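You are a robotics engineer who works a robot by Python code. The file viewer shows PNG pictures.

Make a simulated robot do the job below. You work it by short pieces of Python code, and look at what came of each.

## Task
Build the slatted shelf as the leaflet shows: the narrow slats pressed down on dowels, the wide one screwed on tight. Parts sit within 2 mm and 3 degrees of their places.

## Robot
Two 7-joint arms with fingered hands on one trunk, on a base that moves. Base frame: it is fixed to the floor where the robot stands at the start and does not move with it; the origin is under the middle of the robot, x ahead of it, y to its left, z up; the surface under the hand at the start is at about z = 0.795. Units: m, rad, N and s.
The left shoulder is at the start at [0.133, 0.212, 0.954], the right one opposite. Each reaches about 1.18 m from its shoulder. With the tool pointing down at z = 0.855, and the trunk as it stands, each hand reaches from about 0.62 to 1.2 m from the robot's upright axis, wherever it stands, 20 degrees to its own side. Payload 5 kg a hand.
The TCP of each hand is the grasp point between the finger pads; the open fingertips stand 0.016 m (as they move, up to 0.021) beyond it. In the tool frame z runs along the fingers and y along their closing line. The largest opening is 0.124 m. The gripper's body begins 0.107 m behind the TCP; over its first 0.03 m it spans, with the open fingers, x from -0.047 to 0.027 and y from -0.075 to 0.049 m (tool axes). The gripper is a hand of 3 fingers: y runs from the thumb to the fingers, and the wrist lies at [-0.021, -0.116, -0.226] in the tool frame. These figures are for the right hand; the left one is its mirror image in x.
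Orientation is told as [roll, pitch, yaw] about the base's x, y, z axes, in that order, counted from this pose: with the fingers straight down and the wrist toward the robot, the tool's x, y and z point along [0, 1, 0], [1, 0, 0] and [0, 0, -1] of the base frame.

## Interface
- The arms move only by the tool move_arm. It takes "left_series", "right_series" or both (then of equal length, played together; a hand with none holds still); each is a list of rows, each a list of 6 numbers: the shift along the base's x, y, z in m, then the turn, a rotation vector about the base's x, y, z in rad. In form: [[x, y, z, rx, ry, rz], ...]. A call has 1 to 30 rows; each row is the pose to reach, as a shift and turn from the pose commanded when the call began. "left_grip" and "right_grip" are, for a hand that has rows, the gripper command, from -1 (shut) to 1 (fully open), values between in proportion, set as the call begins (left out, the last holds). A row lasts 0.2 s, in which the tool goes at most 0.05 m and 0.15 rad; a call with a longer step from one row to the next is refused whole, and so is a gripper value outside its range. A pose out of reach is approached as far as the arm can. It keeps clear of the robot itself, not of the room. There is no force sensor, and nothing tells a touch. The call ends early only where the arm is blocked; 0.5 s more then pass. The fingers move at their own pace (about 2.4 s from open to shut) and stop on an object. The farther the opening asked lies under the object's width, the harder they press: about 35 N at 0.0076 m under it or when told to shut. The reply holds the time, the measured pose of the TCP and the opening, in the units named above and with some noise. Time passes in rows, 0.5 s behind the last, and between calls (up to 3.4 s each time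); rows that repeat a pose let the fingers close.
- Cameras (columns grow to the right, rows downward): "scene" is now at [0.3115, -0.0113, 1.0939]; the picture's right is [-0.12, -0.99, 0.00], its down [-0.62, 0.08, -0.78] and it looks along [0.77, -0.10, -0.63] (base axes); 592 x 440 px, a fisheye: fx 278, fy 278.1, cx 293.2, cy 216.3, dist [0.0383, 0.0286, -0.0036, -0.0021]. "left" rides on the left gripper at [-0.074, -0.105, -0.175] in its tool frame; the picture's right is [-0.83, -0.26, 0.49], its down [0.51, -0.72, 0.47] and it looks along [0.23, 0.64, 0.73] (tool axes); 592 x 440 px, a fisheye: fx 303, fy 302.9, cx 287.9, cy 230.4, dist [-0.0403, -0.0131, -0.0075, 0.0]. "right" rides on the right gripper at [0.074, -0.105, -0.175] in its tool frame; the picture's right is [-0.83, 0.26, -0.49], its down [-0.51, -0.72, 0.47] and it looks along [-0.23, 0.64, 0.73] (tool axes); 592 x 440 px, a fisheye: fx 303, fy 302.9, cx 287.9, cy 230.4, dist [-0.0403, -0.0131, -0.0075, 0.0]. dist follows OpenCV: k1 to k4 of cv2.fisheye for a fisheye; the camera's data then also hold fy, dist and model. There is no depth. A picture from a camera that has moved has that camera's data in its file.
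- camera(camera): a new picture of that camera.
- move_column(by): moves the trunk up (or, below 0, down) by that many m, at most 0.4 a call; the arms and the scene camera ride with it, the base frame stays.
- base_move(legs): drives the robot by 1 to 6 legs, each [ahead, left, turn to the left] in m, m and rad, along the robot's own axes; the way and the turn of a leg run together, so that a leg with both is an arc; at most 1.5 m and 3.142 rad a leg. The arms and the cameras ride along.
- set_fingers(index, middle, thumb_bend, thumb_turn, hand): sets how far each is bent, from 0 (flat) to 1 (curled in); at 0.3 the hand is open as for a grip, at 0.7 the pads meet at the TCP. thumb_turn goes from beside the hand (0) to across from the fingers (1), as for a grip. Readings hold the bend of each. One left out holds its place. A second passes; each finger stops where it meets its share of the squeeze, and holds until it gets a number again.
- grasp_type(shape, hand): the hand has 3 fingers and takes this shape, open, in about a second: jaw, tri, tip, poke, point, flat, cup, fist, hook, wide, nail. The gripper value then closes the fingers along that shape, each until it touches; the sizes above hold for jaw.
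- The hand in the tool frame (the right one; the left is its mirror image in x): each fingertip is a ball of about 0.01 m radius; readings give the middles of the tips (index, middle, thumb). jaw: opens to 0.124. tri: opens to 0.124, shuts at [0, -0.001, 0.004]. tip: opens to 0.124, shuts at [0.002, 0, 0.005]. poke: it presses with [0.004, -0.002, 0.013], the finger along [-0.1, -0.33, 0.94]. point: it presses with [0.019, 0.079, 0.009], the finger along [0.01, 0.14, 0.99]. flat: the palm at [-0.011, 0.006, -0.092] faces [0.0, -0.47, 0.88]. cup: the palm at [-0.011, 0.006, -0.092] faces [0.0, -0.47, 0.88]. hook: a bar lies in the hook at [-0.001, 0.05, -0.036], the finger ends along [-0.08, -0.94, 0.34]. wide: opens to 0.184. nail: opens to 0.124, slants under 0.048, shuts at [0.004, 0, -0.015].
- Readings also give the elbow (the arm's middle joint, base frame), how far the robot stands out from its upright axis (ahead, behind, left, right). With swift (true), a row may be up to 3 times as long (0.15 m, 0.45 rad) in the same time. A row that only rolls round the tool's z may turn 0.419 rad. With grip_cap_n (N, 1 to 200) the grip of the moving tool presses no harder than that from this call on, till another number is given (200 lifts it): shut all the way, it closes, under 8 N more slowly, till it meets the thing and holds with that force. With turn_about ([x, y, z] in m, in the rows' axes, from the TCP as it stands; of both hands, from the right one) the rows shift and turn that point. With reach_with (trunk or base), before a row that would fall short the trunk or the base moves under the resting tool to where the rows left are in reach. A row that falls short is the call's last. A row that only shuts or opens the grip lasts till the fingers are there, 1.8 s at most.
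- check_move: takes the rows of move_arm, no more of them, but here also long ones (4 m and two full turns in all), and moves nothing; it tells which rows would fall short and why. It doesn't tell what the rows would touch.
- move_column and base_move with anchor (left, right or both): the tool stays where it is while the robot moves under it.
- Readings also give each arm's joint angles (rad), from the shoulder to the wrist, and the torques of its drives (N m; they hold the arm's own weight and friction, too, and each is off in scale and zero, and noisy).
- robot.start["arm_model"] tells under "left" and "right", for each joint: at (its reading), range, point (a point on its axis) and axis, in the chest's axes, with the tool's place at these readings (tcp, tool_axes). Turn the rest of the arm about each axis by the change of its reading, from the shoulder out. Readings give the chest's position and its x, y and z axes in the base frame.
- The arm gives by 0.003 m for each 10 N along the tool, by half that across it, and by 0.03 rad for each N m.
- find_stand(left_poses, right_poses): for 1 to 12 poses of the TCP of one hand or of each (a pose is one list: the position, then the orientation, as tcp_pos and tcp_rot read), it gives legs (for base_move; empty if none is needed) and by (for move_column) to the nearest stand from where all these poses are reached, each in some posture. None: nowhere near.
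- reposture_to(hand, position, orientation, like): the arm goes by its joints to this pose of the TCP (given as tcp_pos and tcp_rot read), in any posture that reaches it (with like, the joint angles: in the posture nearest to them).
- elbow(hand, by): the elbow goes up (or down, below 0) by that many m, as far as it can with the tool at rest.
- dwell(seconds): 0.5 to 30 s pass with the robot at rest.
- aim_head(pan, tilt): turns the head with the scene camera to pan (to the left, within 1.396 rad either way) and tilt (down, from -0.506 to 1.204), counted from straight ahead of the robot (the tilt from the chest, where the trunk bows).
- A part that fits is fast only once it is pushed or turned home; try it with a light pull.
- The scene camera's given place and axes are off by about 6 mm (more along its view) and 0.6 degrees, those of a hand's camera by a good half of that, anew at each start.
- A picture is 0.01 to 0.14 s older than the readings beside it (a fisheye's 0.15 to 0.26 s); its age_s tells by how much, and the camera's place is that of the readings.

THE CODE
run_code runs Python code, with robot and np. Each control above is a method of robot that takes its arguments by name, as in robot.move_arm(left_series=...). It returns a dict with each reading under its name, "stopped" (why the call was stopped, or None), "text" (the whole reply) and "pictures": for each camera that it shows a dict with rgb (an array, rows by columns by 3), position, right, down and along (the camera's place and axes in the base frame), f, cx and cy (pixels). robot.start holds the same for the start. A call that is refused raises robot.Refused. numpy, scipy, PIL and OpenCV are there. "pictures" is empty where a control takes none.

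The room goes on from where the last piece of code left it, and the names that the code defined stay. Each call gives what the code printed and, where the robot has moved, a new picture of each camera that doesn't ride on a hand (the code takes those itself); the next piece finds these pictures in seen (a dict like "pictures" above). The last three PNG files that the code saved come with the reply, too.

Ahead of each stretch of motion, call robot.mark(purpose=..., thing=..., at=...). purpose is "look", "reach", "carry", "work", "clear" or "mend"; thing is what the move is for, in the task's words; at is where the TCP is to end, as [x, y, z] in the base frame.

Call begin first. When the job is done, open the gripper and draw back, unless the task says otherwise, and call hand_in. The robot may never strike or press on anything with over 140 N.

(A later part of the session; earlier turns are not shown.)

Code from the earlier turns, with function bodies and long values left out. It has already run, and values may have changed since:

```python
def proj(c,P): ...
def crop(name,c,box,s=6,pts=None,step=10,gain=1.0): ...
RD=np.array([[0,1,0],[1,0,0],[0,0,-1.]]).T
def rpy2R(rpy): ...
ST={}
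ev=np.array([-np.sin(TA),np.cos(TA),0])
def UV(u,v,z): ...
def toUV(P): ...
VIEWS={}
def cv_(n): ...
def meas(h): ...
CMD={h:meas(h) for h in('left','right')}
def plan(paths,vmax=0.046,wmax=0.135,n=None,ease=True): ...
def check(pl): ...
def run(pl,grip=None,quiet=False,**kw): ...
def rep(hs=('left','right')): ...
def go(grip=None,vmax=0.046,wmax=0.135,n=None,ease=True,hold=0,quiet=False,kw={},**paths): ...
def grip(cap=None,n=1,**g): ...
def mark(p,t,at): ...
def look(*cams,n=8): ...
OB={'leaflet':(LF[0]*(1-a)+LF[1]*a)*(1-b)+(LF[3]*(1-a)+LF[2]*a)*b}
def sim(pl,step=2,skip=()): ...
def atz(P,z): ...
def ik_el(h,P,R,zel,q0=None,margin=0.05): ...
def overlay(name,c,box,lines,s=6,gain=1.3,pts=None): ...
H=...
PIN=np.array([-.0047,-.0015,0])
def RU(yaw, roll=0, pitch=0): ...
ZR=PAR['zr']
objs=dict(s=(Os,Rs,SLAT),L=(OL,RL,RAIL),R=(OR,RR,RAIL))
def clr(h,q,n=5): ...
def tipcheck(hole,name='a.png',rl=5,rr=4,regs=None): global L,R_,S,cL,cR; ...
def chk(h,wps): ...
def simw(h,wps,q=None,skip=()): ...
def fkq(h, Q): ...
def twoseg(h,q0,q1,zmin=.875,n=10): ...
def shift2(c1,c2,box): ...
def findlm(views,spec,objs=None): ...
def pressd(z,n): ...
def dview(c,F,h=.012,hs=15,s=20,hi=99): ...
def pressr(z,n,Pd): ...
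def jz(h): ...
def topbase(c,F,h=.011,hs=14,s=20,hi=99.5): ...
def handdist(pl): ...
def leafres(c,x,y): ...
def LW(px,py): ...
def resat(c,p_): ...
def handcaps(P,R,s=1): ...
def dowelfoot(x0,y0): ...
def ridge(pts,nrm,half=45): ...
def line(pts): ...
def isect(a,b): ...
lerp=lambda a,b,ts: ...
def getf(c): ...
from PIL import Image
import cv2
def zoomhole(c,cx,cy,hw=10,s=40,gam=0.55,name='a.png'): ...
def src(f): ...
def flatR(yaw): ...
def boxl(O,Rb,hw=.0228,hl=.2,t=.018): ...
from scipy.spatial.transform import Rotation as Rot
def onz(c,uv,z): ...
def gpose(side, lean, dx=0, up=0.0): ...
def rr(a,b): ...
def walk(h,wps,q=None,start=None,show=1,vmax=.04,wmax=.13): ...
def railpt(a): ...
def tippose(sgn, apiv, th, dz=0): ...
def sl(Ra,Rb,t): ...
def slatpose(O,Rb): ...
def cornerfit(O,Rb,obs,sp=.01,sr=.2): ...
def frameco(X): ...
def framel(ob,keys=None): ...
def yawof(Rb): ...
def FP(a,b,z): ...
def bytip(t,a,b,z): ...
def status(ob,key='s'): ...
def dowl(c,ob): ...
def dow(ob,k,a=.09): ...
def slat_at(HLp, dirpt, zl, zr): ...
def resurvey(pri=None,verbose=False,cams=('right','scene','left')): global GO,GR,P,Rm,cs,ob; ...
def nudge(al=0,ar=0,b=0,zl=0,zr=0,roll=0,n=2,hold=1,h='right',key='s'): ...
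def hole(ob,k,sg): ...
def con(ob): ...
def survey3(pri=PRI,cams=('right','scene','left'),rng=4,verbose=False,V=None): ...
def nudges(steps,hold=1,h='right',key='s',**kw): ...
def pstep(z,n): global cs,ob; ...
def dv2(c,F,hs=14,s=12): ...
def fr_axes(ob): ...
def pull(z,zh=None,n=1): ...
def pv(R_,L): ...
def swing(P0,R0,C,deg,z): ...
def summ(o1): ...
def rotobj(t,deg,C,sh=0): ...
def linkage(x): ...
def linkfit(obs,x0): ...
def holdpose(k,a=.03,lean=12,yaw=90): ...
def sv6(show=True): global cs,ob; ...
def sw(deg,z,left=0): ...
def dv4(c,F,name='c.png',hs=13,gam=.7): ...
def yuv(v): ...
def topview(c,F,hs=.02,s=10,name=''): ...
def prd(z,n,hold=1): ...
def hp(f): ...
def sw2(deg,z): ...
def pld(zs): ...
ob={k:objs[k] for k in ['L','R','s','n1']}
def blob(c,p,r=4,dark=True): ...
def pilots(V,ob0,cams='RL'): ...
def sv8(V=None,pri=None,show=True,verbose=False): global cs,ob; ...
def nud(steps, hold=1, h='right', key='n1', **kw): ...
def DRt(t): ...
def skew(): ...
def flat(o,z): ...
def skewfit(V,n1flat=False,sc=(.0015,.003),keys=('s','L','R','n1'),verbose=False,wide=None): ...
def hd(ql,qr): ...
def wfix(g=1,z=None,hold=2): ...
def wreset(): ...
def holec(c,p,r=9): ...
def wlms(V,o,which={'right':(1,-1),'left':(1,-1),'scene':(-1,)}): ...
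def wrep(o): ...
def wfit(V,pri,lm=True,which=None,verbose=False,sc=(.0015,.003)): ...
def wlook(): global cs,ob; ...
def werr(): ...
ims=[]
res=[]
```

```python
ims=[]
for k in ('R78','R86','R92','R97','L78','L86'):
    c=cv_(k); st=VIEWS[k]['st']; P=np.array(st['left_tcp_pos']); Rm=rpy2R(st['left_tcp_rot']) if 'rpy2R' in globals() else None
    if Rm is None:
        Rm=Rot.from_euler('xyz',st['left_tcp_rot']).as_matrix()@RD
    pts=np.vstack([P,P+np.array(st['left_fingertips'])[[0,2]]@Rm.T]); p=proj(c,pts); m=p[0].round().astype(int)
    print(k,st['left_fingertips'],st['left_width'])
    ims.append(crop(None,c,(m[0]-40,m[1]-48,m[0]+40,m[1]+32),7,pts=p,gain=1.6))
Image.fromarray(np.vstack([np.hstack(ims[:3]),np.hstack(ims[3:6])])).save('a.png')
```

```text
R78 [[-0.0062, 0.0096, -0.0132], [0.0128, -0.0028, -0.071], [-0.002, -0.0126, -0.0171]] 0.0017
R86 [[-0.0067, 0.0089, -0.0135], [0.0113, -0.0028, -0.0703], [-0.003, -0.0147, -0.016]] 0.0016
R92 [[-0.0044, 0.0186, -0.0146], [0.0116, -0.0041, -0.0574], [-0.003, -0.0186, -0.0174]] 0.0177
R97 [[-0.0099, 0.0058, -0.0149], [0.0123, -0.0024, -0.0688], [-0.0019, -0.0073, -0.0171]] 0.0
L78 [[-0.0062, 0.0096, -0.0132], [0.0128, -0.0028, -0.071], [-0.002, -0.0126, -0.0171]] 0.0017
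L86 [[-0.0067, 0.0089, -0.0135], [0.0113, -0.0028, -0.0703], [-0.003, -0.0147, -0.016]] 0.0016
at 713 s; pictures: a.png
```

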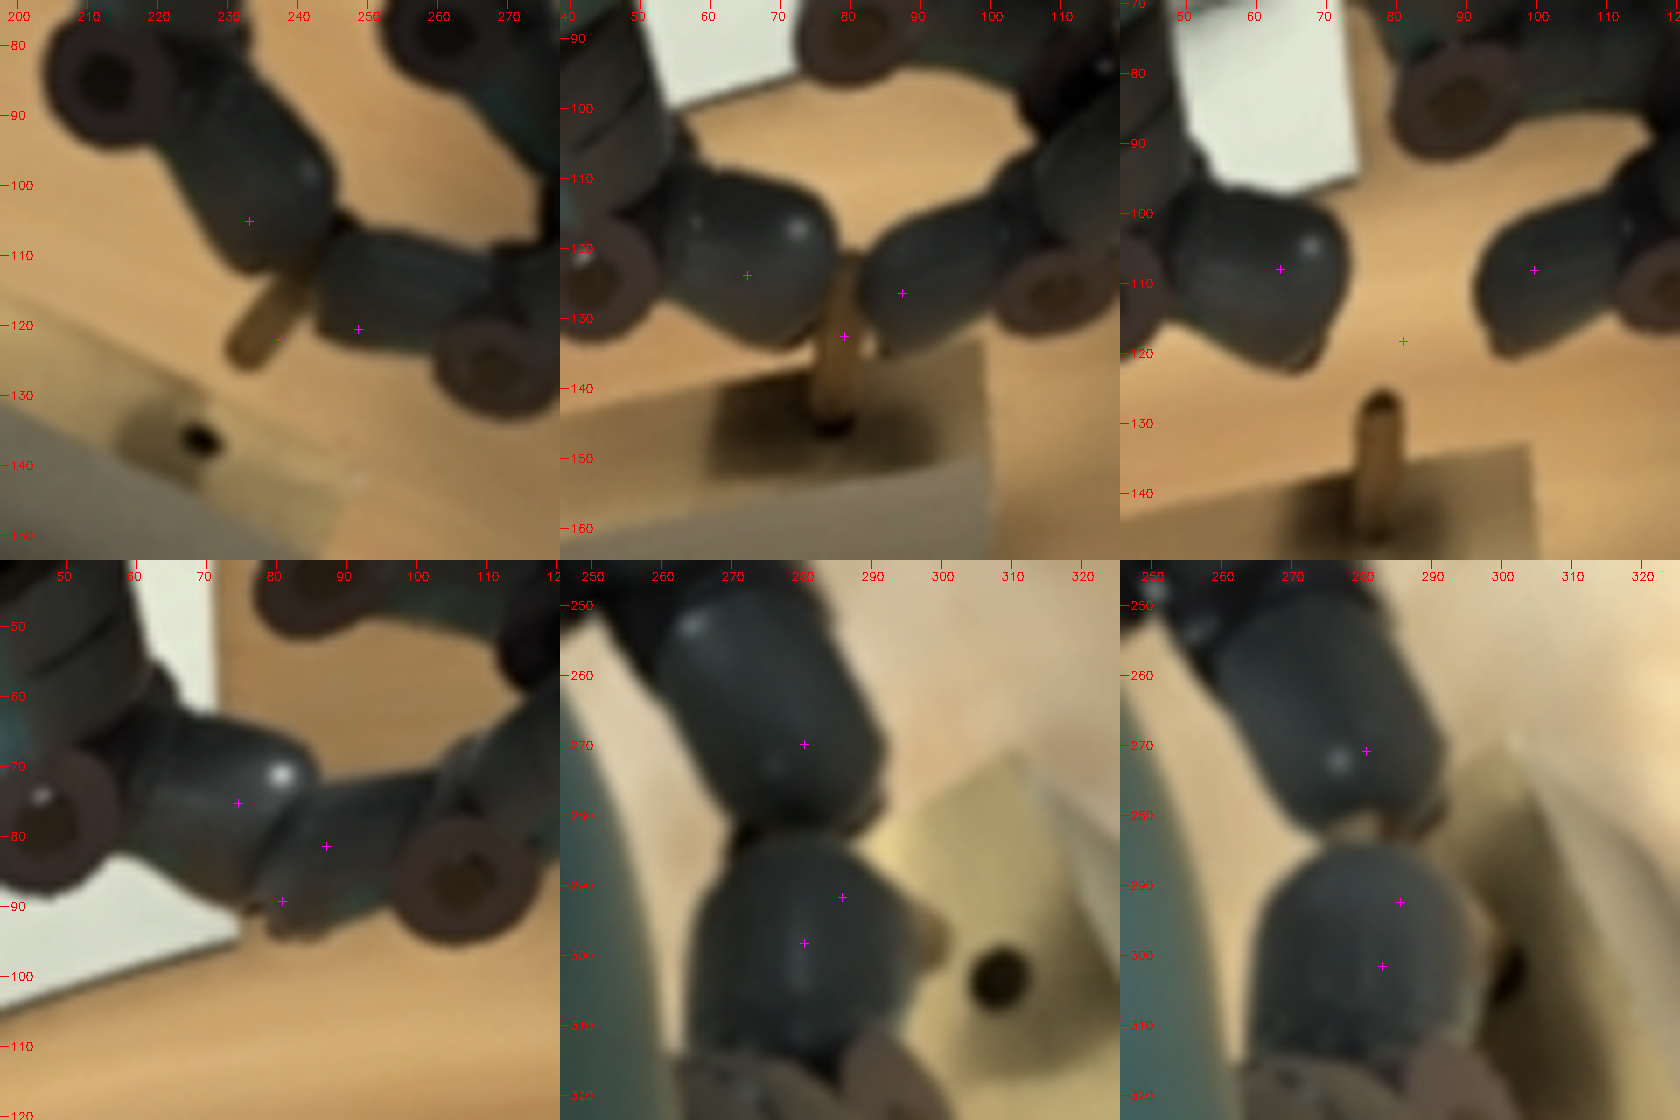

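```python
for k in ('L73','L74','L76','L77','L82','L83','L84','L85'):
    if k in VIEWS:
        st=VIEWS[k]['st']; print(k,np.round(toUV(np.array(st['left_tcp_pos'])),4),np.round(np.degrees(st['left_tcp_rot']),1),st['left_joint angles'],np.round(toUV(np.array(st['left_elbow'])),3),clr('left',np.array(st['left_joint angles']),3),st['left_width'])
print({k:(len(v),np.round(toUV(v).min(0),2),np.round(toUV(v).max(0),2)) for k,v in OB.items()})
RobsL=RU(55); PobsL_R=UV(.94,-.065,.895)
for y in (45,60):
    print('yaw',y)
    q,p=walk('left',[(UV(.76,.07,1.0),RU(5)),(UV(.86,.09,1.075),RU(12)),(UV(.97,.22,1.09),RU(22)),(UV(1.0,.48,1.075),RU(y-8)),(atz(H['F'],.97),RU(y)),(atz(H['F'],.85),RU(y))],show=2)
```

```text
L73 [ 0.7549 -0.1003  0.849 ] [ -0.1   0.  -20.1] [2.302, 0.134, -2.033, 2.154, 0.885, -1.379, 2.108] [0.718 0.302 1.277] ['206 fore/leaflet', '231 fore2/leaflet', '234 elb/leaflet'] 0.0605
L74 [0.9353 0.6887 0.8542] [ 0.1 -0.1 37. ] [2.297, 1.105, -2.117, 1.491, 0.998, -1.096, 1.539] [0.446 0.657 1.228] ['30 hand/yellow', '40 hand/leaflet', '44 fore2/leaflet'] 0.0198
L76 [0.9324 0.6868 0.8279] [ 0.1 -0.1 37. ] [2.253, 1.1, -2.114, 1.485, 0.972, -1.07, 1.571] [0.446 0.653 1.22 ] ['20 fore2/leaflet', '23 hand/leaflet', '26 hand/yellow'] 0.0198
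L77 [0.9295 0.6883 0.8687] [ 0.1 -0.1 37.1] [2.295, 1.129, -2.075, 1.515, 0.991, -1.129, 1.52] [0.435 0.659 1.229] ['28 hand/yellow', '43 hand/leaflet', '55 fore2/leaflet'] 0.0016
L83 [0.9285 0.6585 0.8472] [ 0.1  0.  59.9] [2.306, 0.998, -2.145, 1.478, 1.075, -1.354, 1.925] [0.487 0.633 1.236] ['54 hand/yellow', '56 hand/leaflet', '56 fore2/leaflet'] 0.0178
L84 [0.9297 0.6567 0.8288] [ 0.1  0.1 59.9] [2.239, 0.988, -2.131, 1.456, 1.054, -1.326, 1.944] [0.494 0.629 1.23 ] ['24 fore2/leaflet', '39 fore/leaflet', '42 hand/leaflet'] 0.0178
L85 [0.9273 0.6569 0.8669] [ 0.1  0.  59.9] [2.281, 1.012, -2.098, 1.482, 1.063, -1.382, 1.906] [0.481 0.635 1.244] ['52 hand/yellow', '55 hand/leaflet', '57 fore2/leaflet'] 0.0026
{'leaflet': (1399, array([0.59, 0.16, 0.8 ]), array([0.91, 0.61, 1.01])), 'orange': (135, array([0.72, 0.66, 0.88]), array([0.76, 0.7 , 1.02])), 'yellow': (104, array([0.81, 0.68, 0.87]), array([0.84, 0.71, 0.99])), 'wall': (2200, array([0.2 , 0.84, 0.8 ]), array([1.28, 0.85, 1.58]))}
yaw 45
0 [0.732 0.069 0.951] [ 2.2   0.65 -1.74  2.44  0.9  -1.55  1.77] dq 0.10 e 0.0 84 fing/le el [0.62 0.52 1.24]
2 [0.773 0.071 1.016] [ 2.28  0.65 -1.66  2.34  1.06 -1.56  1.7 ] dq 0.07 e 0.0 93 fing/le el [0.62 0.52 1.27]
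4 [0.833 0.081 1.064] [ 2.33  0.63 -1.62  2.19  1.14 -1.56  1.62] dq 0.08 e 0.0 88 fing/le el [0.62 0.51 1.3 ]
6 [0.897 0.116 1.082] [ 2.34  0.64 -1.62  2.03  1.15 -1.54  1.53] dq 0.07 e 0.0 82 fing/le el [0.61 0.52 1.3 ]
8 [0.945 0.175 1.088] [ 2.34  0.69 -1.63  1.91  1.14 -1.51  1.44] dq 0.05 e 0.0 70 thumb/le el [0.6  0.54 1.29]
10 [0.98  0.244 1.09 ] [ 2.33  0.75 -1.64  1.82  1.13 -1.48  1.38] dq 0.04 e 0.0 93 thumb/le el [0.58 0.56 1.29]
12 [0.997 0.319 1.087] [ 2.33  0.82 -1.65  1.75  1.12 -1.46  1.32] dq 0.04 e 0.0 116 thumb/le el [0.56 0.58 1.28]
14 [1.004 0.396 1.083] [ 2.32  0.89 -1.66  1.69  1.11 -1.43  1.26] dq 0.04 e 0.0 131 thumb/le el [0.53 0.6  1.27]
16 [1.001 0.472 1.076] [ 2.31  0.96 -1.67  1.64  1.1  -1.4   1.22] dq 0.04 e 0.0 138 thumb/le el [0.5  0.62 1.26]
18 [0.989 0.546 1.058] [ 2.3   1.04 -1.68  1.6   1.09 -1.35  1.16] dq 0.04 e 0.0 134 thumb/le el [0.47 0.64 1.25]
20 [0.974 0.614 1.025] [ 2.26  1.11 -1.7   1.55  1.07 -1.28  1.12] dq 0.04 e 0.0 121 upper/wa el [0.44 0.65 1.24]
22 [0.964 0.656 0.966] [ 2.19  1.14 -1.73  1.51  1.03 -1.2   1.16] dq 0.04 e 0.0 96 thumb/ye el [0.43 0.66 1.22]
24 [0.964 0.656 0.889] [ 2.1   1.13 -1.77  1.49  0.97 -1.1   1.23] dq 0.05 e 0.0 62 fore/or el [0.44 0.66 1.2 ]
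25 [0.964 0.656 0.85 ] [ 2.05  1.12 -1.78  1.47  0.94 -1.04  1.27] dq 0.05 e 0.0 35 fore2/le el [0.44 0.65 1.18]
yaw 60
0 [0.732 0.069 0.951] [ 2.2   0.65 -1.74  2.44  0.9  -1.55  1.77] dq 0.10 e 0.0 84 fing/le el [0.62 0.52 1.24]
2 [0.773 0.071 1.016] [ 2.28  0.65 -1.66  2.34  1.06 -1.56  1.7 ] dq 0.07 e 0.0 93 fing/le el [0.62 0.52 1.27]
4 [0.833 0.081 1.064] [ 2.33  0.63 -1.62  2.19  1.14 -1.56  1.62] dq 0.08 e 0.0 88 fing/le el [0.62 0.51 1.3 ]
6 [0.897 0.116 1.082] [ 2.34  0.64 -1.62  2.03  1.15 -1.54  1.53] dq 0.07 e 0.0 82 fing/le el [0.61 0.52 1.3 ]
8 [0.945 0.175 1.088] [ 2.34  0.69 -1.63  1.91  1.14 -1.51  1.44] dq 0.05 e 0.0 70 thumb/le el [0.6  0.54 1.29]
10 [0.98  0.244 1.09 ] [ 2.33  0.74 -1.64  1.82  1.13 -1.5   1.4 ] dq 0.05 e 0.0 93 thumb/le el [0.58 0.55 1.29]
12 [0.997 0.319 1.087] [ 2.33  0.8  -1.66  1.74  1.11 -1.52  1.42] dq 0.04 e 0.0 117 thumb/le el [0.56 0.57 1.28]
14 [1.004 0.396 1.083] [ 2.33  0.85 -1.68  1.68  1.09 -1.53  1.43] dq 0.03 e 0.0 133 thumb/le el [0.54 0.59 1.28]
16 [1.001 0.472 1.076] [ 2.32  0.91 -1.69  1.61  1.07 -1.55  1.45] dq 0.03 e 0.0 142 thumb/le el [0.52 0.61 1.27]
18 [0.989 0.546 1.058] [ 2.31  0.99 -1.71  1.57  1.05 -1.51  1.41] dq 0.04 e 0.0 138 thumb/le el [0.49 0.63 1.26]
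20 [0.974 0.614 1.025] [ 2.27  1.06 -1.73  1.53  1.03 -1.43  1.38] dq 0.04 e 0.0 130 thumb/le el [0.46 0.64 1.24]
22 [0.964 0.656 0.966] [ 2.21  1.09 -1.76  1.49  0.99 -1.36  1.41] dq 0.04 e 0.0 105 hand/ye el [0.45 0.65 1.22]
24 [0.964 0.656 0.889] [ 2.11  1.08 -1.79  1.47  0.94 -1.26  1.49] dq 0.05 e 0.0 71 fore/or el [0.46 0.65 1.2 ]
25 [0.964 0.656 0.85 ] [ 2.07  1.06 -1.8   1.45  0.92 -1.21  1.52] dq 0.05 e 0.0 40 fore2/le el [0.47 0.64 1.19]
at 713 s; pictures: none, as the robot has not moved
```

```python
Pc,Rc=CMD['right']; Pl,Rl=CMD['left']
PoA=atz(objs['s'][0],.895); RoA=RU(55); YS=50
PINF=atz(H['F'],.8275)-RU(YS)@PIN
up=plan({'right':[(atz(Pc,.893),Rc)],'left':[(UV(.73,.07,.95),RU(3))]},n=3)
sv=dict(CMD); CMD['right']=up['right'][-1]; CMD['left']=up['left'][-1]
lp=plan({'left':[(UV(.77,.075,1.02),RU(5)),(UV(.86,.10,1.08),RU(12)),(UV(.97,.23,1.09),RU(22)),(UV(1.0,.48,1.075),RU(YS-8)),(atz(PINF,1.0)-.01*ev,RU(YS)),(atz(PINF,.93),RU(YS))]})['left']
rp=plan({'right':[(PoA,RoA)]},n=9)['right']
CMD.update(sv)
rp=[up['right'][-1]]*0+rp; rp=rp+[rp[-1]]*(len(lp)-len(rp))
al_={'left':up['left']+lp,'right':up['right']+rp}; print(len(lp))
sim(al_); handdist(al_); check(al_)
```

```text
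21
left ['81 fing/le', '88 fing/le', '90 fing/le', '80 fing/le', '68 thumb/le', '91 thumb/le', '119 thumb/le', '136 thumb/le', '138 thumb/le', '126 thumb/le', '97 thumb/ye', '80 hand/ye', '80 hand/ye'] 
  q [ 2.1564  1.1305 -1.7579  1.5029  0.9871 -1.2002  1.2773] elbow [0.4367 0.6574 1.2103]
right ['238 fing/le', '235 fing/le', '227 fing/le', '218 fing/le', '212 fing/le', '210 fing/le', '210 fing/le', '210 fing/le', '210 fing/le', '210 fing/le', '210 fing/le', '210 fing/le', '210 fing/le'] 
  q [ 2.1291  0.9549 -1.7935  1.9171  1.4127 -0.7433  0.1833] elbow [ 0.6525 -0.5367  1.2051]
['60 hand/cam', '58 hand/cam', '58 hand/cam', '63 hand/cam', '82 hand/cam', '96 thumb/cam', '116 fing/fing', '123 fing/fing', '144 fing/fing', '169 thumb/fing', '197 thumb/fing', '231 thumb/fing', '270 thumb/fing', '283 upper/upper', '283 upper/upper', '283 upper/upper', '283 upper/upper', '283 upper/upper', '283 upper/upper', '283 upper/upper', '283 upper/upper', '283 upper/upper', '283 upper/upper', '283 upper/upper']
every row is in reach
left fingertips at the last pose, as now bent (base frame): [[1.146, 0.249, 0.945], [1.129, 0.262, 0.996], [1.132, 0.25, 0.947]]
right fingertips at the last pose, as now bent (base frame): [[0.874, -0.379, 0.89], [0.887, -0.4, 0.89], [0.808, -0.432, 0.892]]
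at 715 s; pictures: scene
```

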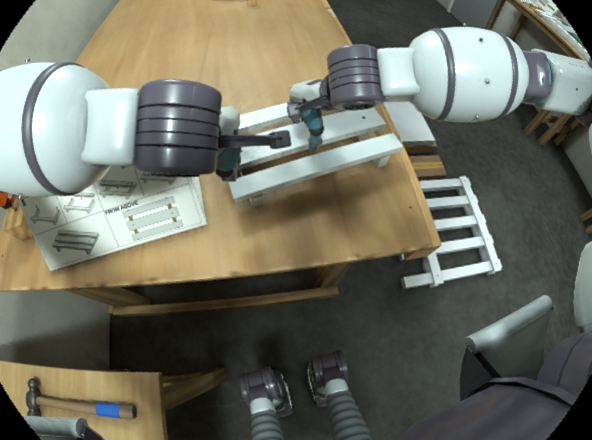

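```python
mark('clear','wide slat',atz(Pc,.893))
grip(right=0.29); print(ST['right_fingertips'])
wlook()
```

```text
right t 716.8 uv [ 0.847  -0.0858  0.8533] rpy [ 0.   -0.11 -8.08] err mm [-0.9  0.   1.5] mrad [ 0.5 -1.1  4.1] w 0.0807 
   q [ 2.035  1.004 -1.819  2.26   0.705 -1.162  1.368] elbow uv [ 0.6344 -0.5538  1.1768] tq [22.07  0.1  11.74  3.85 -1.56  0.74  0.21]
[[0.0083, 0.0503, 0.0062], [-0.0148, 0.0513, 0.0046], [0.0002, -0.0508, 0.0025]]
['R188', 'L188', 'S188']
flat  L [-1.4  0.2 -0. ] R [-0.3  0.2 -0. ] skew 0.20 
free  L [-1.1  0.4 -0.4] R [-0.4  0.4  0.1] skew 0.15
at 720 s; pictures: scene
```

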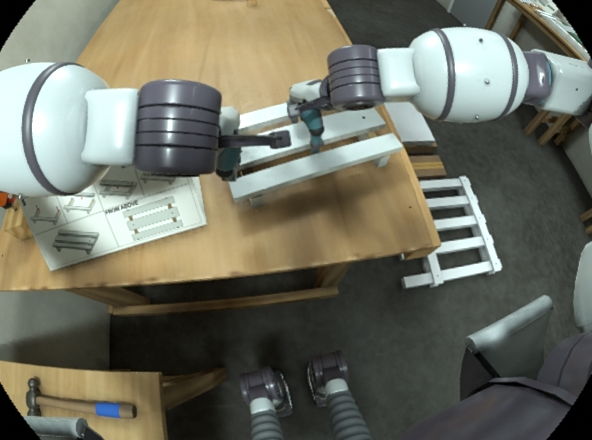

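```python
run({h:al_[h][:3] for h in al_},quiet=True)
mark('reach','screw',lp[-1][0])
run({'left':lp,'right':rp},{'left':2*.02/.124-1,'right':-1})
print(clr('left',np.array(ST['left_joint angles']),4))
cs=look('left','right','scene')
overlay('a.png',cs[0],(0,0,592,440),[],s=2,pts=[H['E'],H['F']]); overlay('b.png',cs[1],(0,0,592,440),framel(ob),s=2)
```

```text
left t 728.0 uv [0.9618 0.6598 0.9297] rpy [-0.17  0.23 27.96] err mm [ 0.6 -0.7 -0.3] mrad [-5.   0.3 -0.7] w 0.0194 
   q [ 2.145  1.129 -1.756  1.497  0.99  -1.192  1.276] elbow uv [0.4366 0.6578 1.2101] tq [48.82 -3.2  27.28 -1.36 -0.98  0.61  0.28]
right t 728.0 uv [ 0.9349 -0.0615  0.8952] rpy [-0.06 -0.17 33.12] err mm [-0.3  1.2  0.2] mrad [ 1.9 -2.5  2. ] w 0.0001 
   q [ 2.154  0.949 -1.84   1.915  1.417 -0.712  0.187] elbow uv [ 0.6515 -0.5346  1.2164] tq [27.43 -2.41 14.44  0.93 -0.06  1.78  0.28]
['79 hand/yellow', '91 hand/leaflet', '93 thumb/yellow', '94 fore/orange']
['L189', 'R189', 'S189']
at 731 s; pictures: scene, a.png, b.png
```

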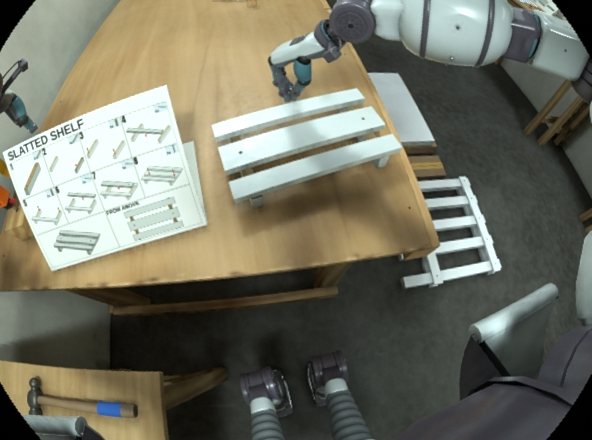

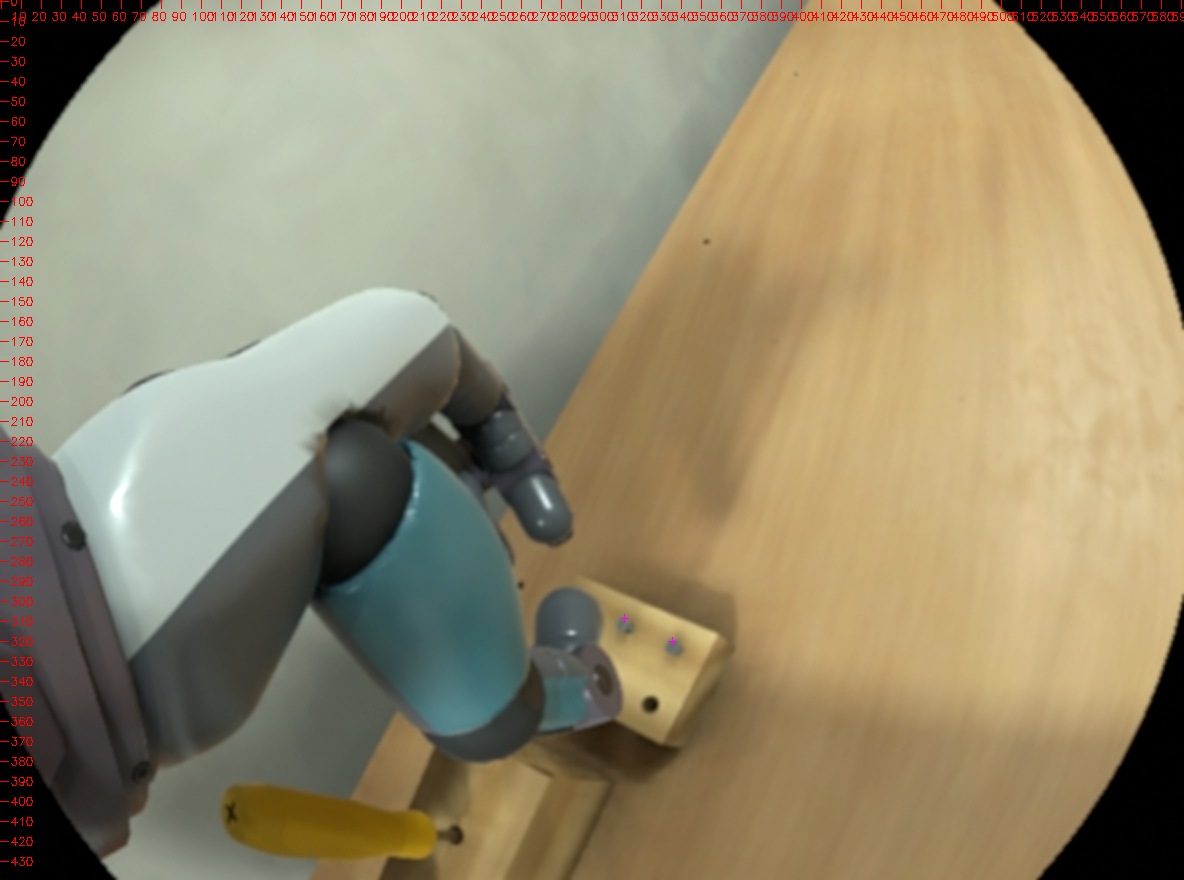

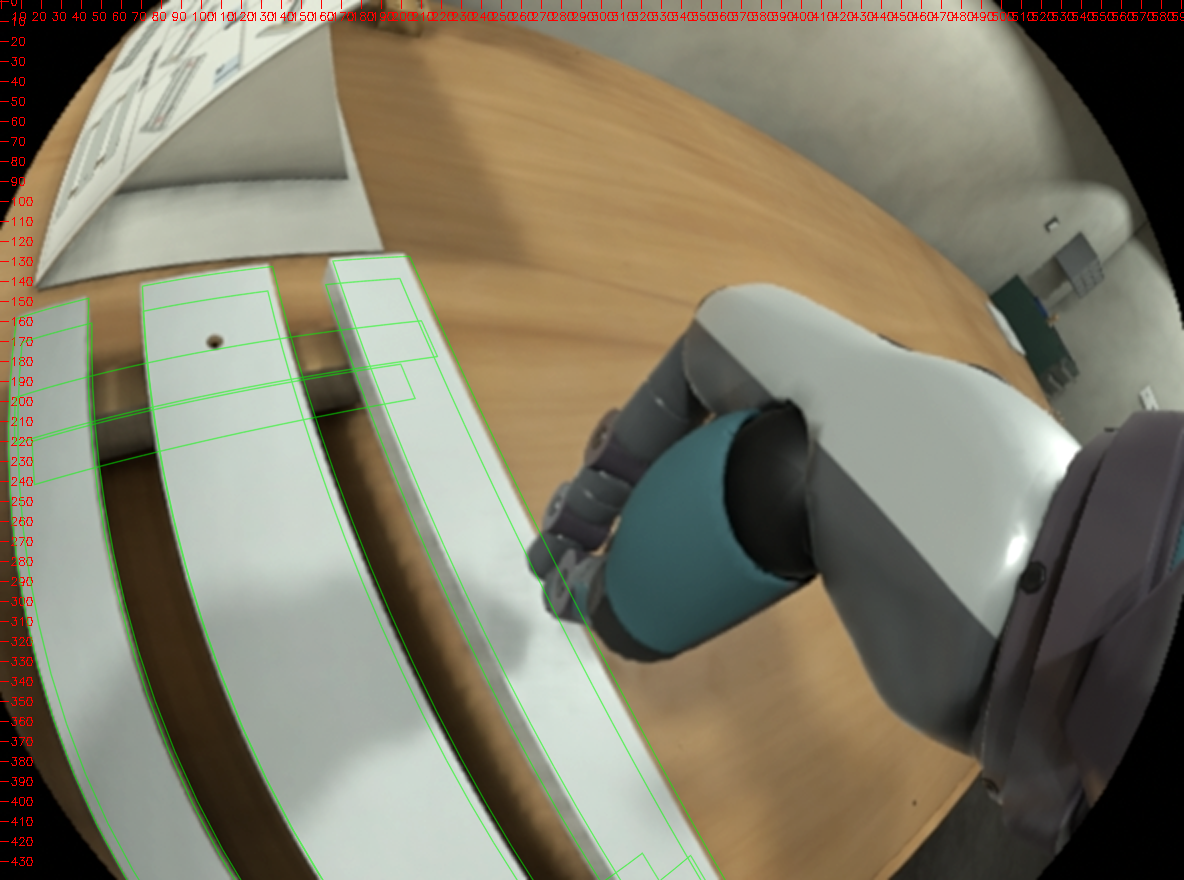

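```python
def headc(c,p,r=8):
    im=c['rgb'].astype(float); x0,y0=int(round(p[0])),int(round(p[1]))
    w=im[y0-r:y0+r+1,x0-r:x0+r+1]; t=(w[...,2]+1)/(w[...,0]+1); bg=np.median(t); d=np.clip((t-bg)/(t.max()-bg),0,1); m=(d>.5).astype(np.uint8)
    m2=cv2.resize(d,None,fx=8,fy=8,interpolation=cv2.INTER_CUBIC)>.5
    dt=cv2.distanceTransform(m2.astype(np.uint8),cv2.DIST_L2,5); ww=np.clip(dt-.85*dt.max(),0,None); yy,xx=np.mgrid[:dt.shape[0],:dt.shape[1]]
    return np.array([x0-r+((ww*xx).sum()/ww.sum()+.5)/8-.5,y0-r+((ww*yy).sum()/ww.sum()+.5)/8-.5]),dt.max()/8
for k in 'EF':
    for nm in ('L74','L75','L76','L77','L83','L84','L85','L189'):
        c=cv_(nm); b,r_=headc(c,proj(c,H[k][None])[0]); X=onz(c,b,.839); print(k,nm,np.round(b,1),np.round(toUV(X),4),'dia %.1f'%(2e3*r_*np.linalg.norm(X-c['position'])/303))
q,p=walk('left',[(PINF,RU(YS))],show=5); print(clr('left',q,4))
for zel in (1.19,1.21,1.23):
    q,e=ik_el('left',PINF,RU(YS),zel); print(zel,np.round(q,2),clr('left',q,4))
```

```text
E L74 [320.  270.8] [0.9629 0.6846 0.839 ] dia 5.8
E L75 [312.5 259.2] [0.9625 0.6844 0.839 ] dia 5.7
E L76 [302.3 251.1] [0.9619 0.6873 0.839 ] dia 5.5
E L77 [326.6 269.9] [0.9639 0.6879 0.839 ] dia 6.5
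E L83 [309.7 244.9] [0.961  0.6854 0.839 ] dia 6.2
E L84 [298.2 232.4] [0.9614 0.6854 0.839 ] dia 5.7
E L85 [319.1 252.7] [0.961  0.6883 0.839 ] dia 6.1
E L189 [311.2 311.9] [0.9619 0.6851 0.839 ] dia 6.2
F L74 [350.  289.1] [0.963  0.6555 0.839 ] dia 6.2
F L75 [344.1 277.8] [0.9626 0.6548 0.839 ] dia 6.0
F L76 [335.  270.2] [0.962  0.6574 0.839 ] dia 5.6
F L77 [357.6 287.1] [0.9649 0.6569 0.839 ] dia 6.3
F L83 [328.3 273.2] [0.9616 0.6552 0.839 ] dia 5.9
F L84 [317.5 261.7] [0.9622 0.6553 0.839 ] dia 5.4
F L85 [337.4 280.4] [0.9616 0.6572 0.839 ] dia 6.4
F L189 [336.2 323.1] [0.9624 0.6549 0.839 ] dia 5.7
0 [0.961 0.66  0.896] [ 2.1   1.12 -1.77  1.49  0.96 -1.15  1.31] dq 0.04 e 0.0 67 hand/ye el [0.44 0.66 1.2 ]
2 [0.961 0.66  0.828] [ 2.02  1.09 -1.8   1.45  0.91 -1.06  1.38] dq 0.04 e 0.0 16 fore2/le el [0.45 0.65 1.18]
['16 fore2/leaflet', '24 fore/orange', '33 hand/leaflet', '42 fore/leaflet']
1.19 [ 2.07  1.09 -1.87  1.45  0.93 -1.04  1.4 ] ['18 fore2/leaflet', '27 fore/orange', '33 hand/leaflet', '44 fore/leaflet']
1.21 [ 2.16  1.07 -2.02  1.45  0.96 -1.    1.43] ['20 fore2/leaflet', '33 hand/leaflet', '33 fore/orange', '48 fore/leaflet']
1.23 [ 2.25  1.04 -2.15  1.45  1.   -0.95  1.47] ['22 fore2/leaflet', '33 hand/leaflet', '39 fore/orange', '52 fore/leaflet']
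at 731 s; pictures: none, as the robot has not moved
```

```python
H['F']=UV(.9624,.6556,.839); H['E']=UV(.9620,.6860,.839)
for y in (50,60,65):
    Pp=atz(H['F'],.8275)-RU(y)@PIN
    q,p=walk('left',[(Pp,RU(y))],show=50); print(y,clr('left',q,4))
print(ST['left_fingertips'])
```

```text
0 [0.961 0.66  0.896] [ 2.1   1.12 -1.77  1.49  0.96 -1.15  1.31] dq 0.04 e 0.0 67 hand/ye el [0.44 0.66 1.2 ]
2 [0.96  0.66  0.828] [ 2.02  1.1  -1.8   1.45  0.91 -1.06  1.38] dq 0.04 e 0.0 16 fore2/le el [0.45 0.65 1.18]
50 ['16 fore2/leaflet', '24 fore/orange', '32 hand/leaflet', '43 fore/leaflet']
0 [0.96  0.66  0.896] [ 2.1   1.11 -1.77  1.49  0.95 -1.19  1.37] dq 0.09 e 0.0 69 hand/ye el [0.44 0.65 1.2 ]
2 [0.959 0.659 0.828] [ 2.02  1.06 -1.8   1.44  0.9  -1.18  1.54] dq 0.08 e 0.0 19 fore2/le el [0.46 0.64 1.18]
60 ['19 fore2/leaflet', '31 fore/orange', '35 fore/leaflet', '41 hand/leaflet']
0 [0.96  0.66  0.896] [ 2.1   1.1  -1.77  1.48  0.95 -1.21  1.4 ] dq 0.12 e 0.0 69 hand/ye el [0.45 0.65 1.2 ]
2 [0.959 0.659 0.828] [ 2.02  1.04 -1.8   1.43  0.9  -1.24  1.61] dq 0.11 e 0.0 21 fore2/le el [0.47 0.64 1.18]
65 ['21 fore2/leaflet', '31 fore/leaflet', '35 fore/orange', '47 hand/leaflet']
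[[-0.0047, 0.0195, -0.0149], [0.0132, -0.0045, -0.0571], [-0.0033, -0.0212, -0.0177]]
at 731 s; pictures: none, as the robot has not moved
```

```python
YS=60; Rs=RU(YS); Pp=atz(H['F'],.8275)-Rs@PIN
mark('reach','screw',Pp)
go(left=[(atz(Pp,.875),Rs),(atz(Pp,.848),Rs)],vmax=.03,hold=2)
print(clr('left',np.array(ST['left_joint angles']),4))
c=look('left'); c=cv_(c)
def intool(c,X):
    st=c['st'] if 'st' in c else ST; P,Rm=meas('left'); return (X-P)@Rm
b,r_=headc(c,proj(c,H['F'][None])[0]); X=onz(c,b,.839); print(b,toUV(X),intool(c,X)*1e3)
overlay('a.png',c,(240,220,380,360),[],s=7,pts=[H['E'],H['F'],X])
```

```text
left t 732.0 uv [0.9578 0.6583 0.8491] rpy [-0.11  0.06 37.76] err mm [-1.3 -0.9  1.1] mrad [-1.9 -1.2 -4.2] w 0.0194 
   q [ 2.063  1.077 -1.801  1.466  0.913 -1.21   1.524] elbow uv [0.4592 0.6472 1.1838] tq [52.3   1.4  26.13 -0.85 -1.18  0.1   0.3 ]
['37 fore2/leaflet', '43 fore/orange', '48 fore/leaflet', '51 hand/leaflet']
['L190']
[287.154  303.1021] [0.954  0.6572 0.839 ] [ 2.7453 -2.9264 10.0975]
at 733 s; pictures: scene, a.png
```

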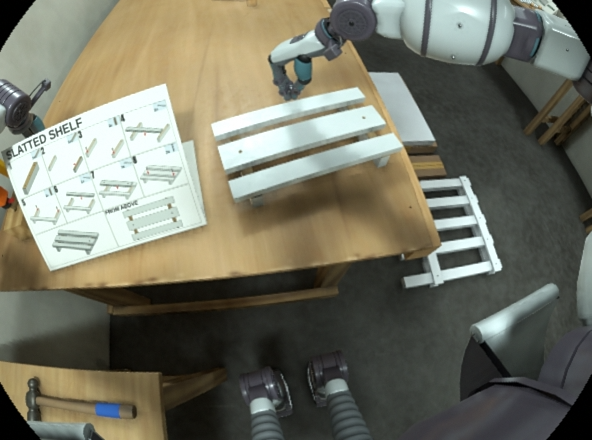

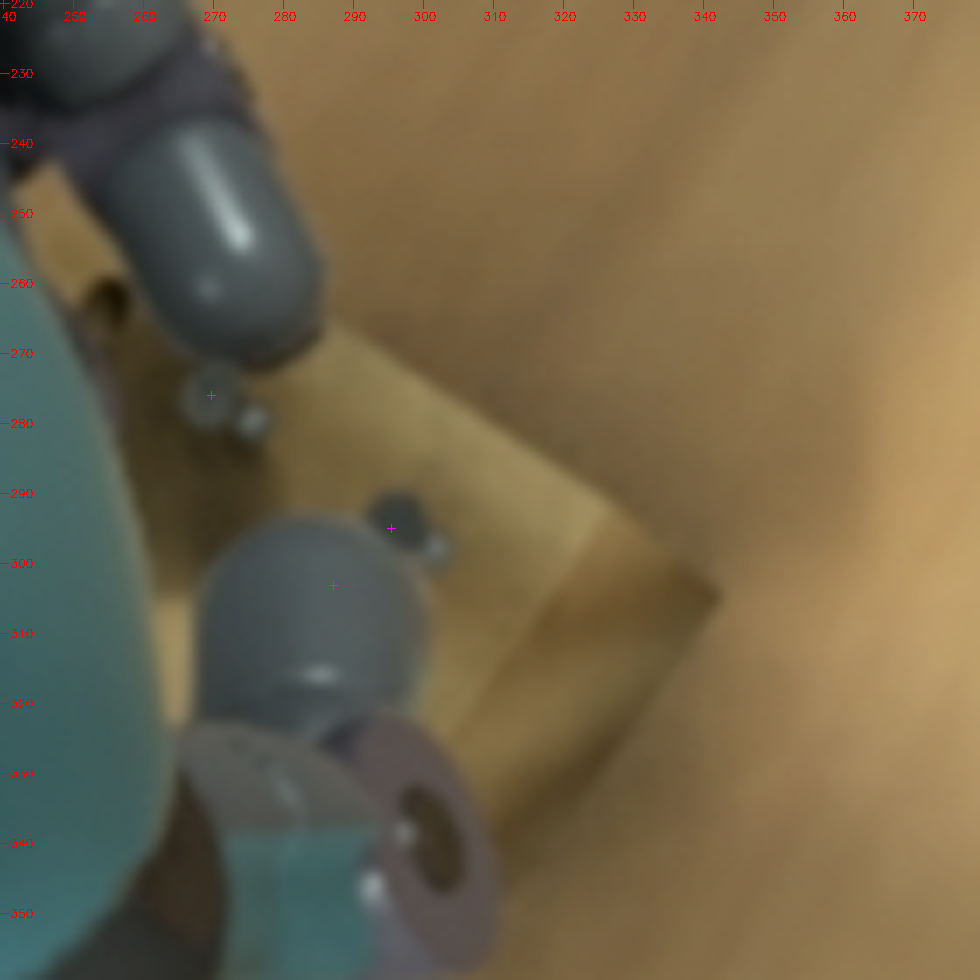

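```python
X=onz(c,np.array([296,294.2]),.839); t=intool(c,X); print(t*1e3)
P,Rm=meas('left'); cor=Rm@((t-PIN)*[1,1,0]); print(toUV(cor)*1e3)
Pp2=CMD['left'][0]+cor*.8
go(left=[(atz(Pp2,.836),Rs),(atz(Pp2,.8255),Rs)],vmax=.01,hold=2)
c=cv_(look('left')); overlay('a.png',c,(240,220,380,360),[],s=6,pts=[H['E'],H['F']]); print(ST['left_fingertips'])
```

```text
[-5.9747  0.3334 10.1116]
[2.0246 0.9419 0.0007]
left t 736.0 uv [0.9612 0.6613 0.8257] rpy [-0.11  0.06 37.76] err mm [0.5 1.3 0.2] mrad [-1.9 -1.2 -4.2] w 0.0194 
   q [ 2.018  1.058 -1.803  1.431  0.897 -1.171  1.539] elbow uv [0.4627 0.6438 1.1788] tq [50.74  3.62 25.25 -1.07 -1.14  0.17  0.35]
['L191']
[[-0.0047, 0.0195, -0.0149], [0.0132, -0.0045, -0.0571], [-0.0033, -0.0212, -0.0177]]
at 737 s; pictures: scene, a.png
```

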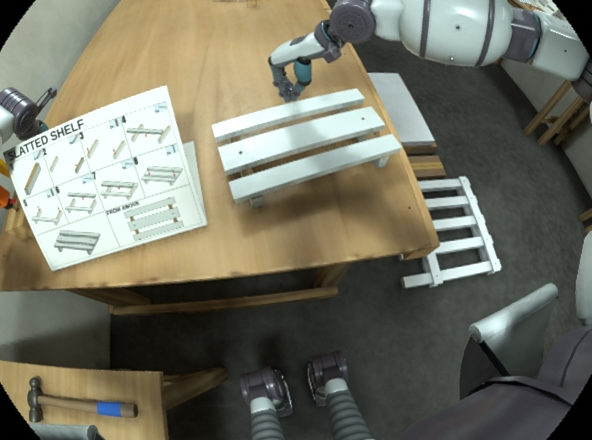

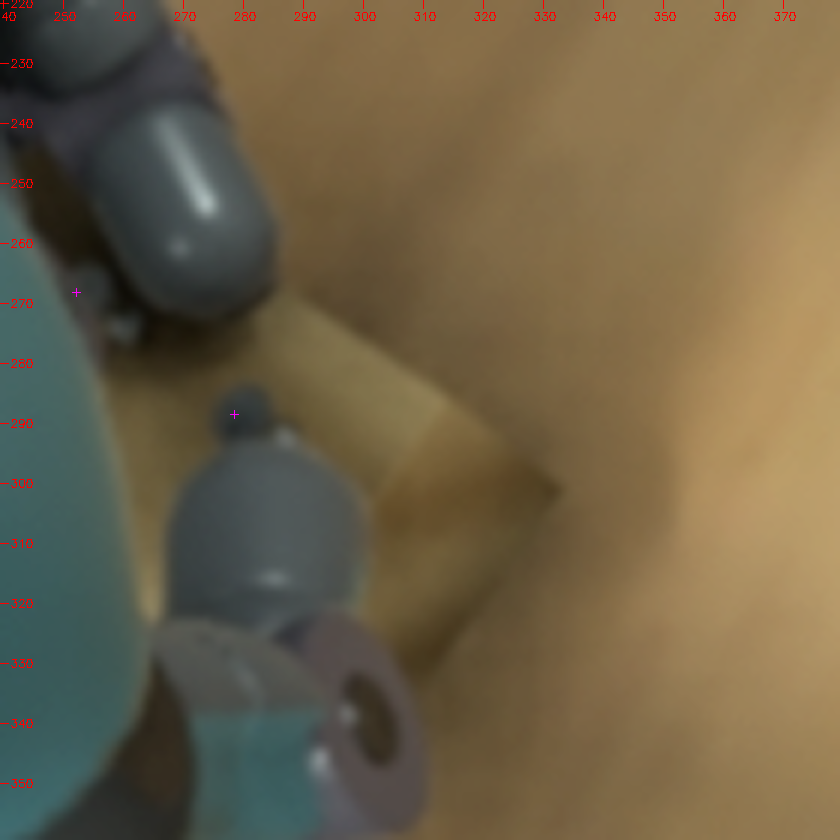

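```python
X=onz(c,np.array([279.7,288.5]),.839); t=intool(c,X); print(t*1e3)
P,Rm=meas('left'); cor=Rm@((t-PIN)*[1,1,0]); print(toUV(cor)*1e3)
Pp3=atz(CMD['left'][0]+cor*.6,.824)
run({'left':[(Pp3,Rs)]*2})
print(ST['left_fingertips'])
grip(cap=8,left=-1); print(ST['left_fingertips'])
c=cv_(look('left')); overlay('a.png',c,(240,220,380,360),[],s=6,pts=[H['E'],H['F']])
```

```text
[ -4.7571  -4.6499 -13.2859]
[-1.5371 -2.75    0.0033]
left t 739.4 uv [0.9602 0.6596 0.8265] rpy [-0.17 -0.29 37.76] err mm [0.4 1.3 2.5] mrad [ 2.8 -5.1 -4.2] w 0.021 
   q [ 2.018  1.059 -1.803  1.438  0.894 -1.173  1.545] elbow uv [0.463  0.6459 1.1797] tq [47.31  3.57 22.43 -0.26 -0.39 -0.18  0.18]
[[-0.005, 0.0206, -0.0126], [0.0132, -0.0045, -0.0571], [-0.0033, -0.0212, -0.0177]]
left t 741.2 uv [0.9588 0.6594 0.8245] rpy [-0.11 -0.23 37.76] err mm [-1.   1.   0.5] mrad [ 2.5 -3.7 -4.2] w 0.004 
   q [ 2.016  1.059 -1.803  1.436  0.894 -1.173  1.545] elbow uv [0.4649 0.6426 1.1775] tq [49.    2.08 23.55 -0.73 -0.65  0.04  0.26]
[[-0.0068, 0.0089, -0.015], [0.0122, -0.0036, -0.0627], [-0.0033, -0.0135, -0.0168]]
['L192']
at 742 s; pictures: scene, a.png
```

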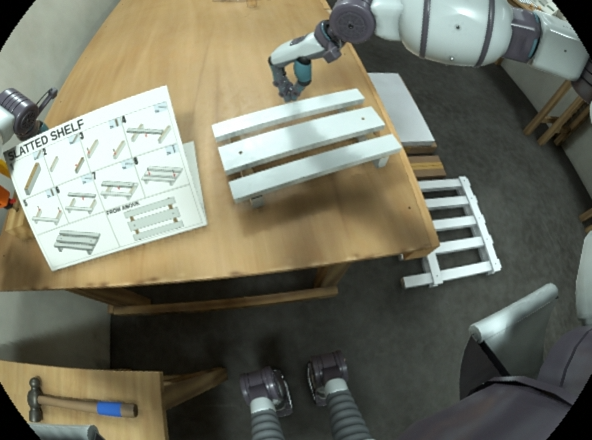

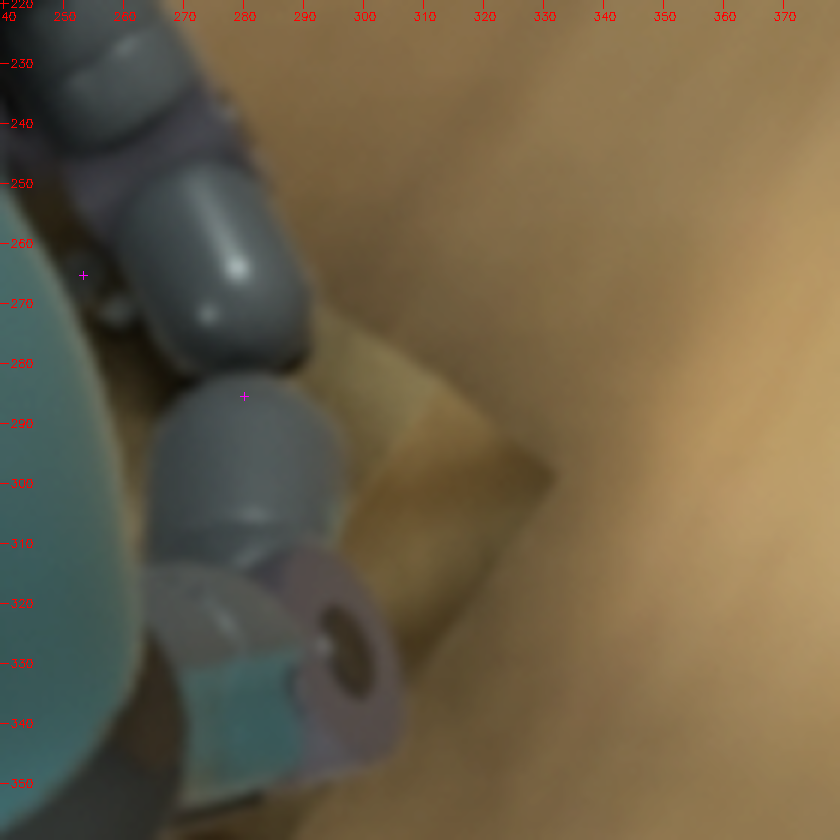

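```python
mark('carry','screw',atz(Pp3,.875))
run({'left':[(atz(Pp3,z),Rs) for z in (.829,.836,.844,.852,.860,.868,.876,.876)]})
print(ST['left_fingertips'])
c=cv_(look('left')); overlay('a.png',c,(240,220,380,360),[],s=7,pts=[H['E'],H['F']])
```

```text
left t 744.0 uv [0.961  0.6588 0.8774] rpy [-0.06  0.   37.82] err mm [1.2 0.4 1.4] mrad [-0.5 -0.9 -3.2] w 0.0002 
   q [ 2.08   1.079 -1.784  1.466  0.929 -1.237  1.496] elbow uv [0.46   0.648  1.1974] tq [50.82 -0.43 26.53 -1.73 -1.09  0.17  0.29]
[[-0.0066, 0.0065, -0.0156], [0.0119, -0.004, -0.0651], [-0.0034, -0.0119, -0.0167]]
['L193']
at 745 s; pictures: scene, a.png
```

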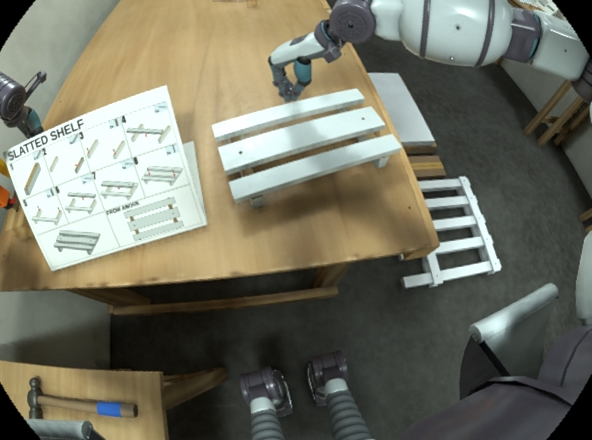

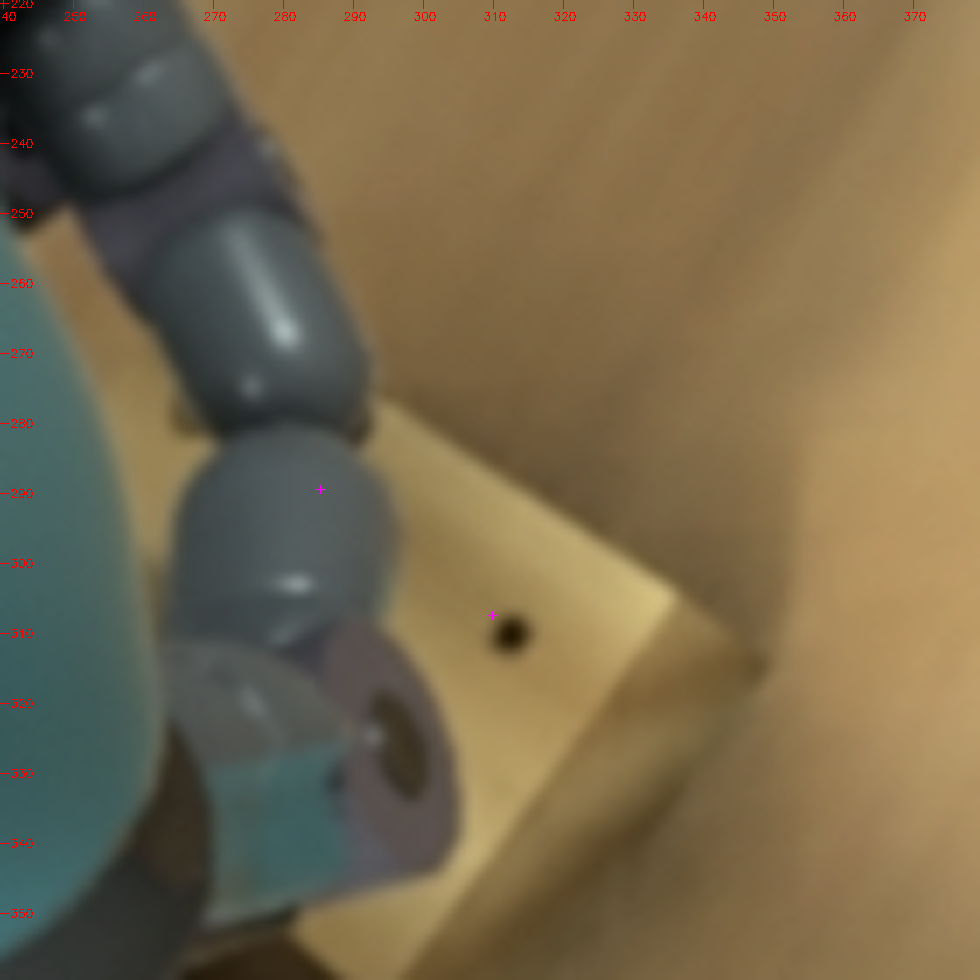

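```python
cs=look('left','scene','right',n=16)
P,Rm=meas('left'); pts=np.array([P+Rm@np.array([-.005,-.002,z]) for z in (-.014,0,.008,.016)])
print([np.round(proj(c,pts),1).tolist() for c in cs])
overlay('a.png',cs[0],(180,180,440,440),[],s=4,pts=pts)
ims=[]
for c in cs[1:]:
    m=proj(c,pts)[1].round().astype(int); m=np.clip(m,[30,30],[560,408]); ims.append(crop(None,c,(m[0]-30,m[1]-30,m[0]+30,m[1]+30),10,pts=proj(c,pts),gain=1.4))
Image.fromarray(np.hstack(ims)).save('b.png'); print(ST['left_fingertips'])
```

```text
['L194', 'S194', 'R194']
[[[278.3, 283.8], [288.6, 290.4], [294.1, 293.9], [299.2, 297.1]], [[44.1, 136.8], [47.0, 139.8], [48.7, 141.5], [50.3, 143.2]], [[220.1, -12.9], [217.7, -8.7], [216.4, -6.2], [215.0, -3.8]]]
[[-0.0066, 0.0065, -0.0156], [0.0119, -0.004, -0.0651], [-0.0034, -0.0119, -0.0167]]
at 752 s; pictures: a.png, b.png
```

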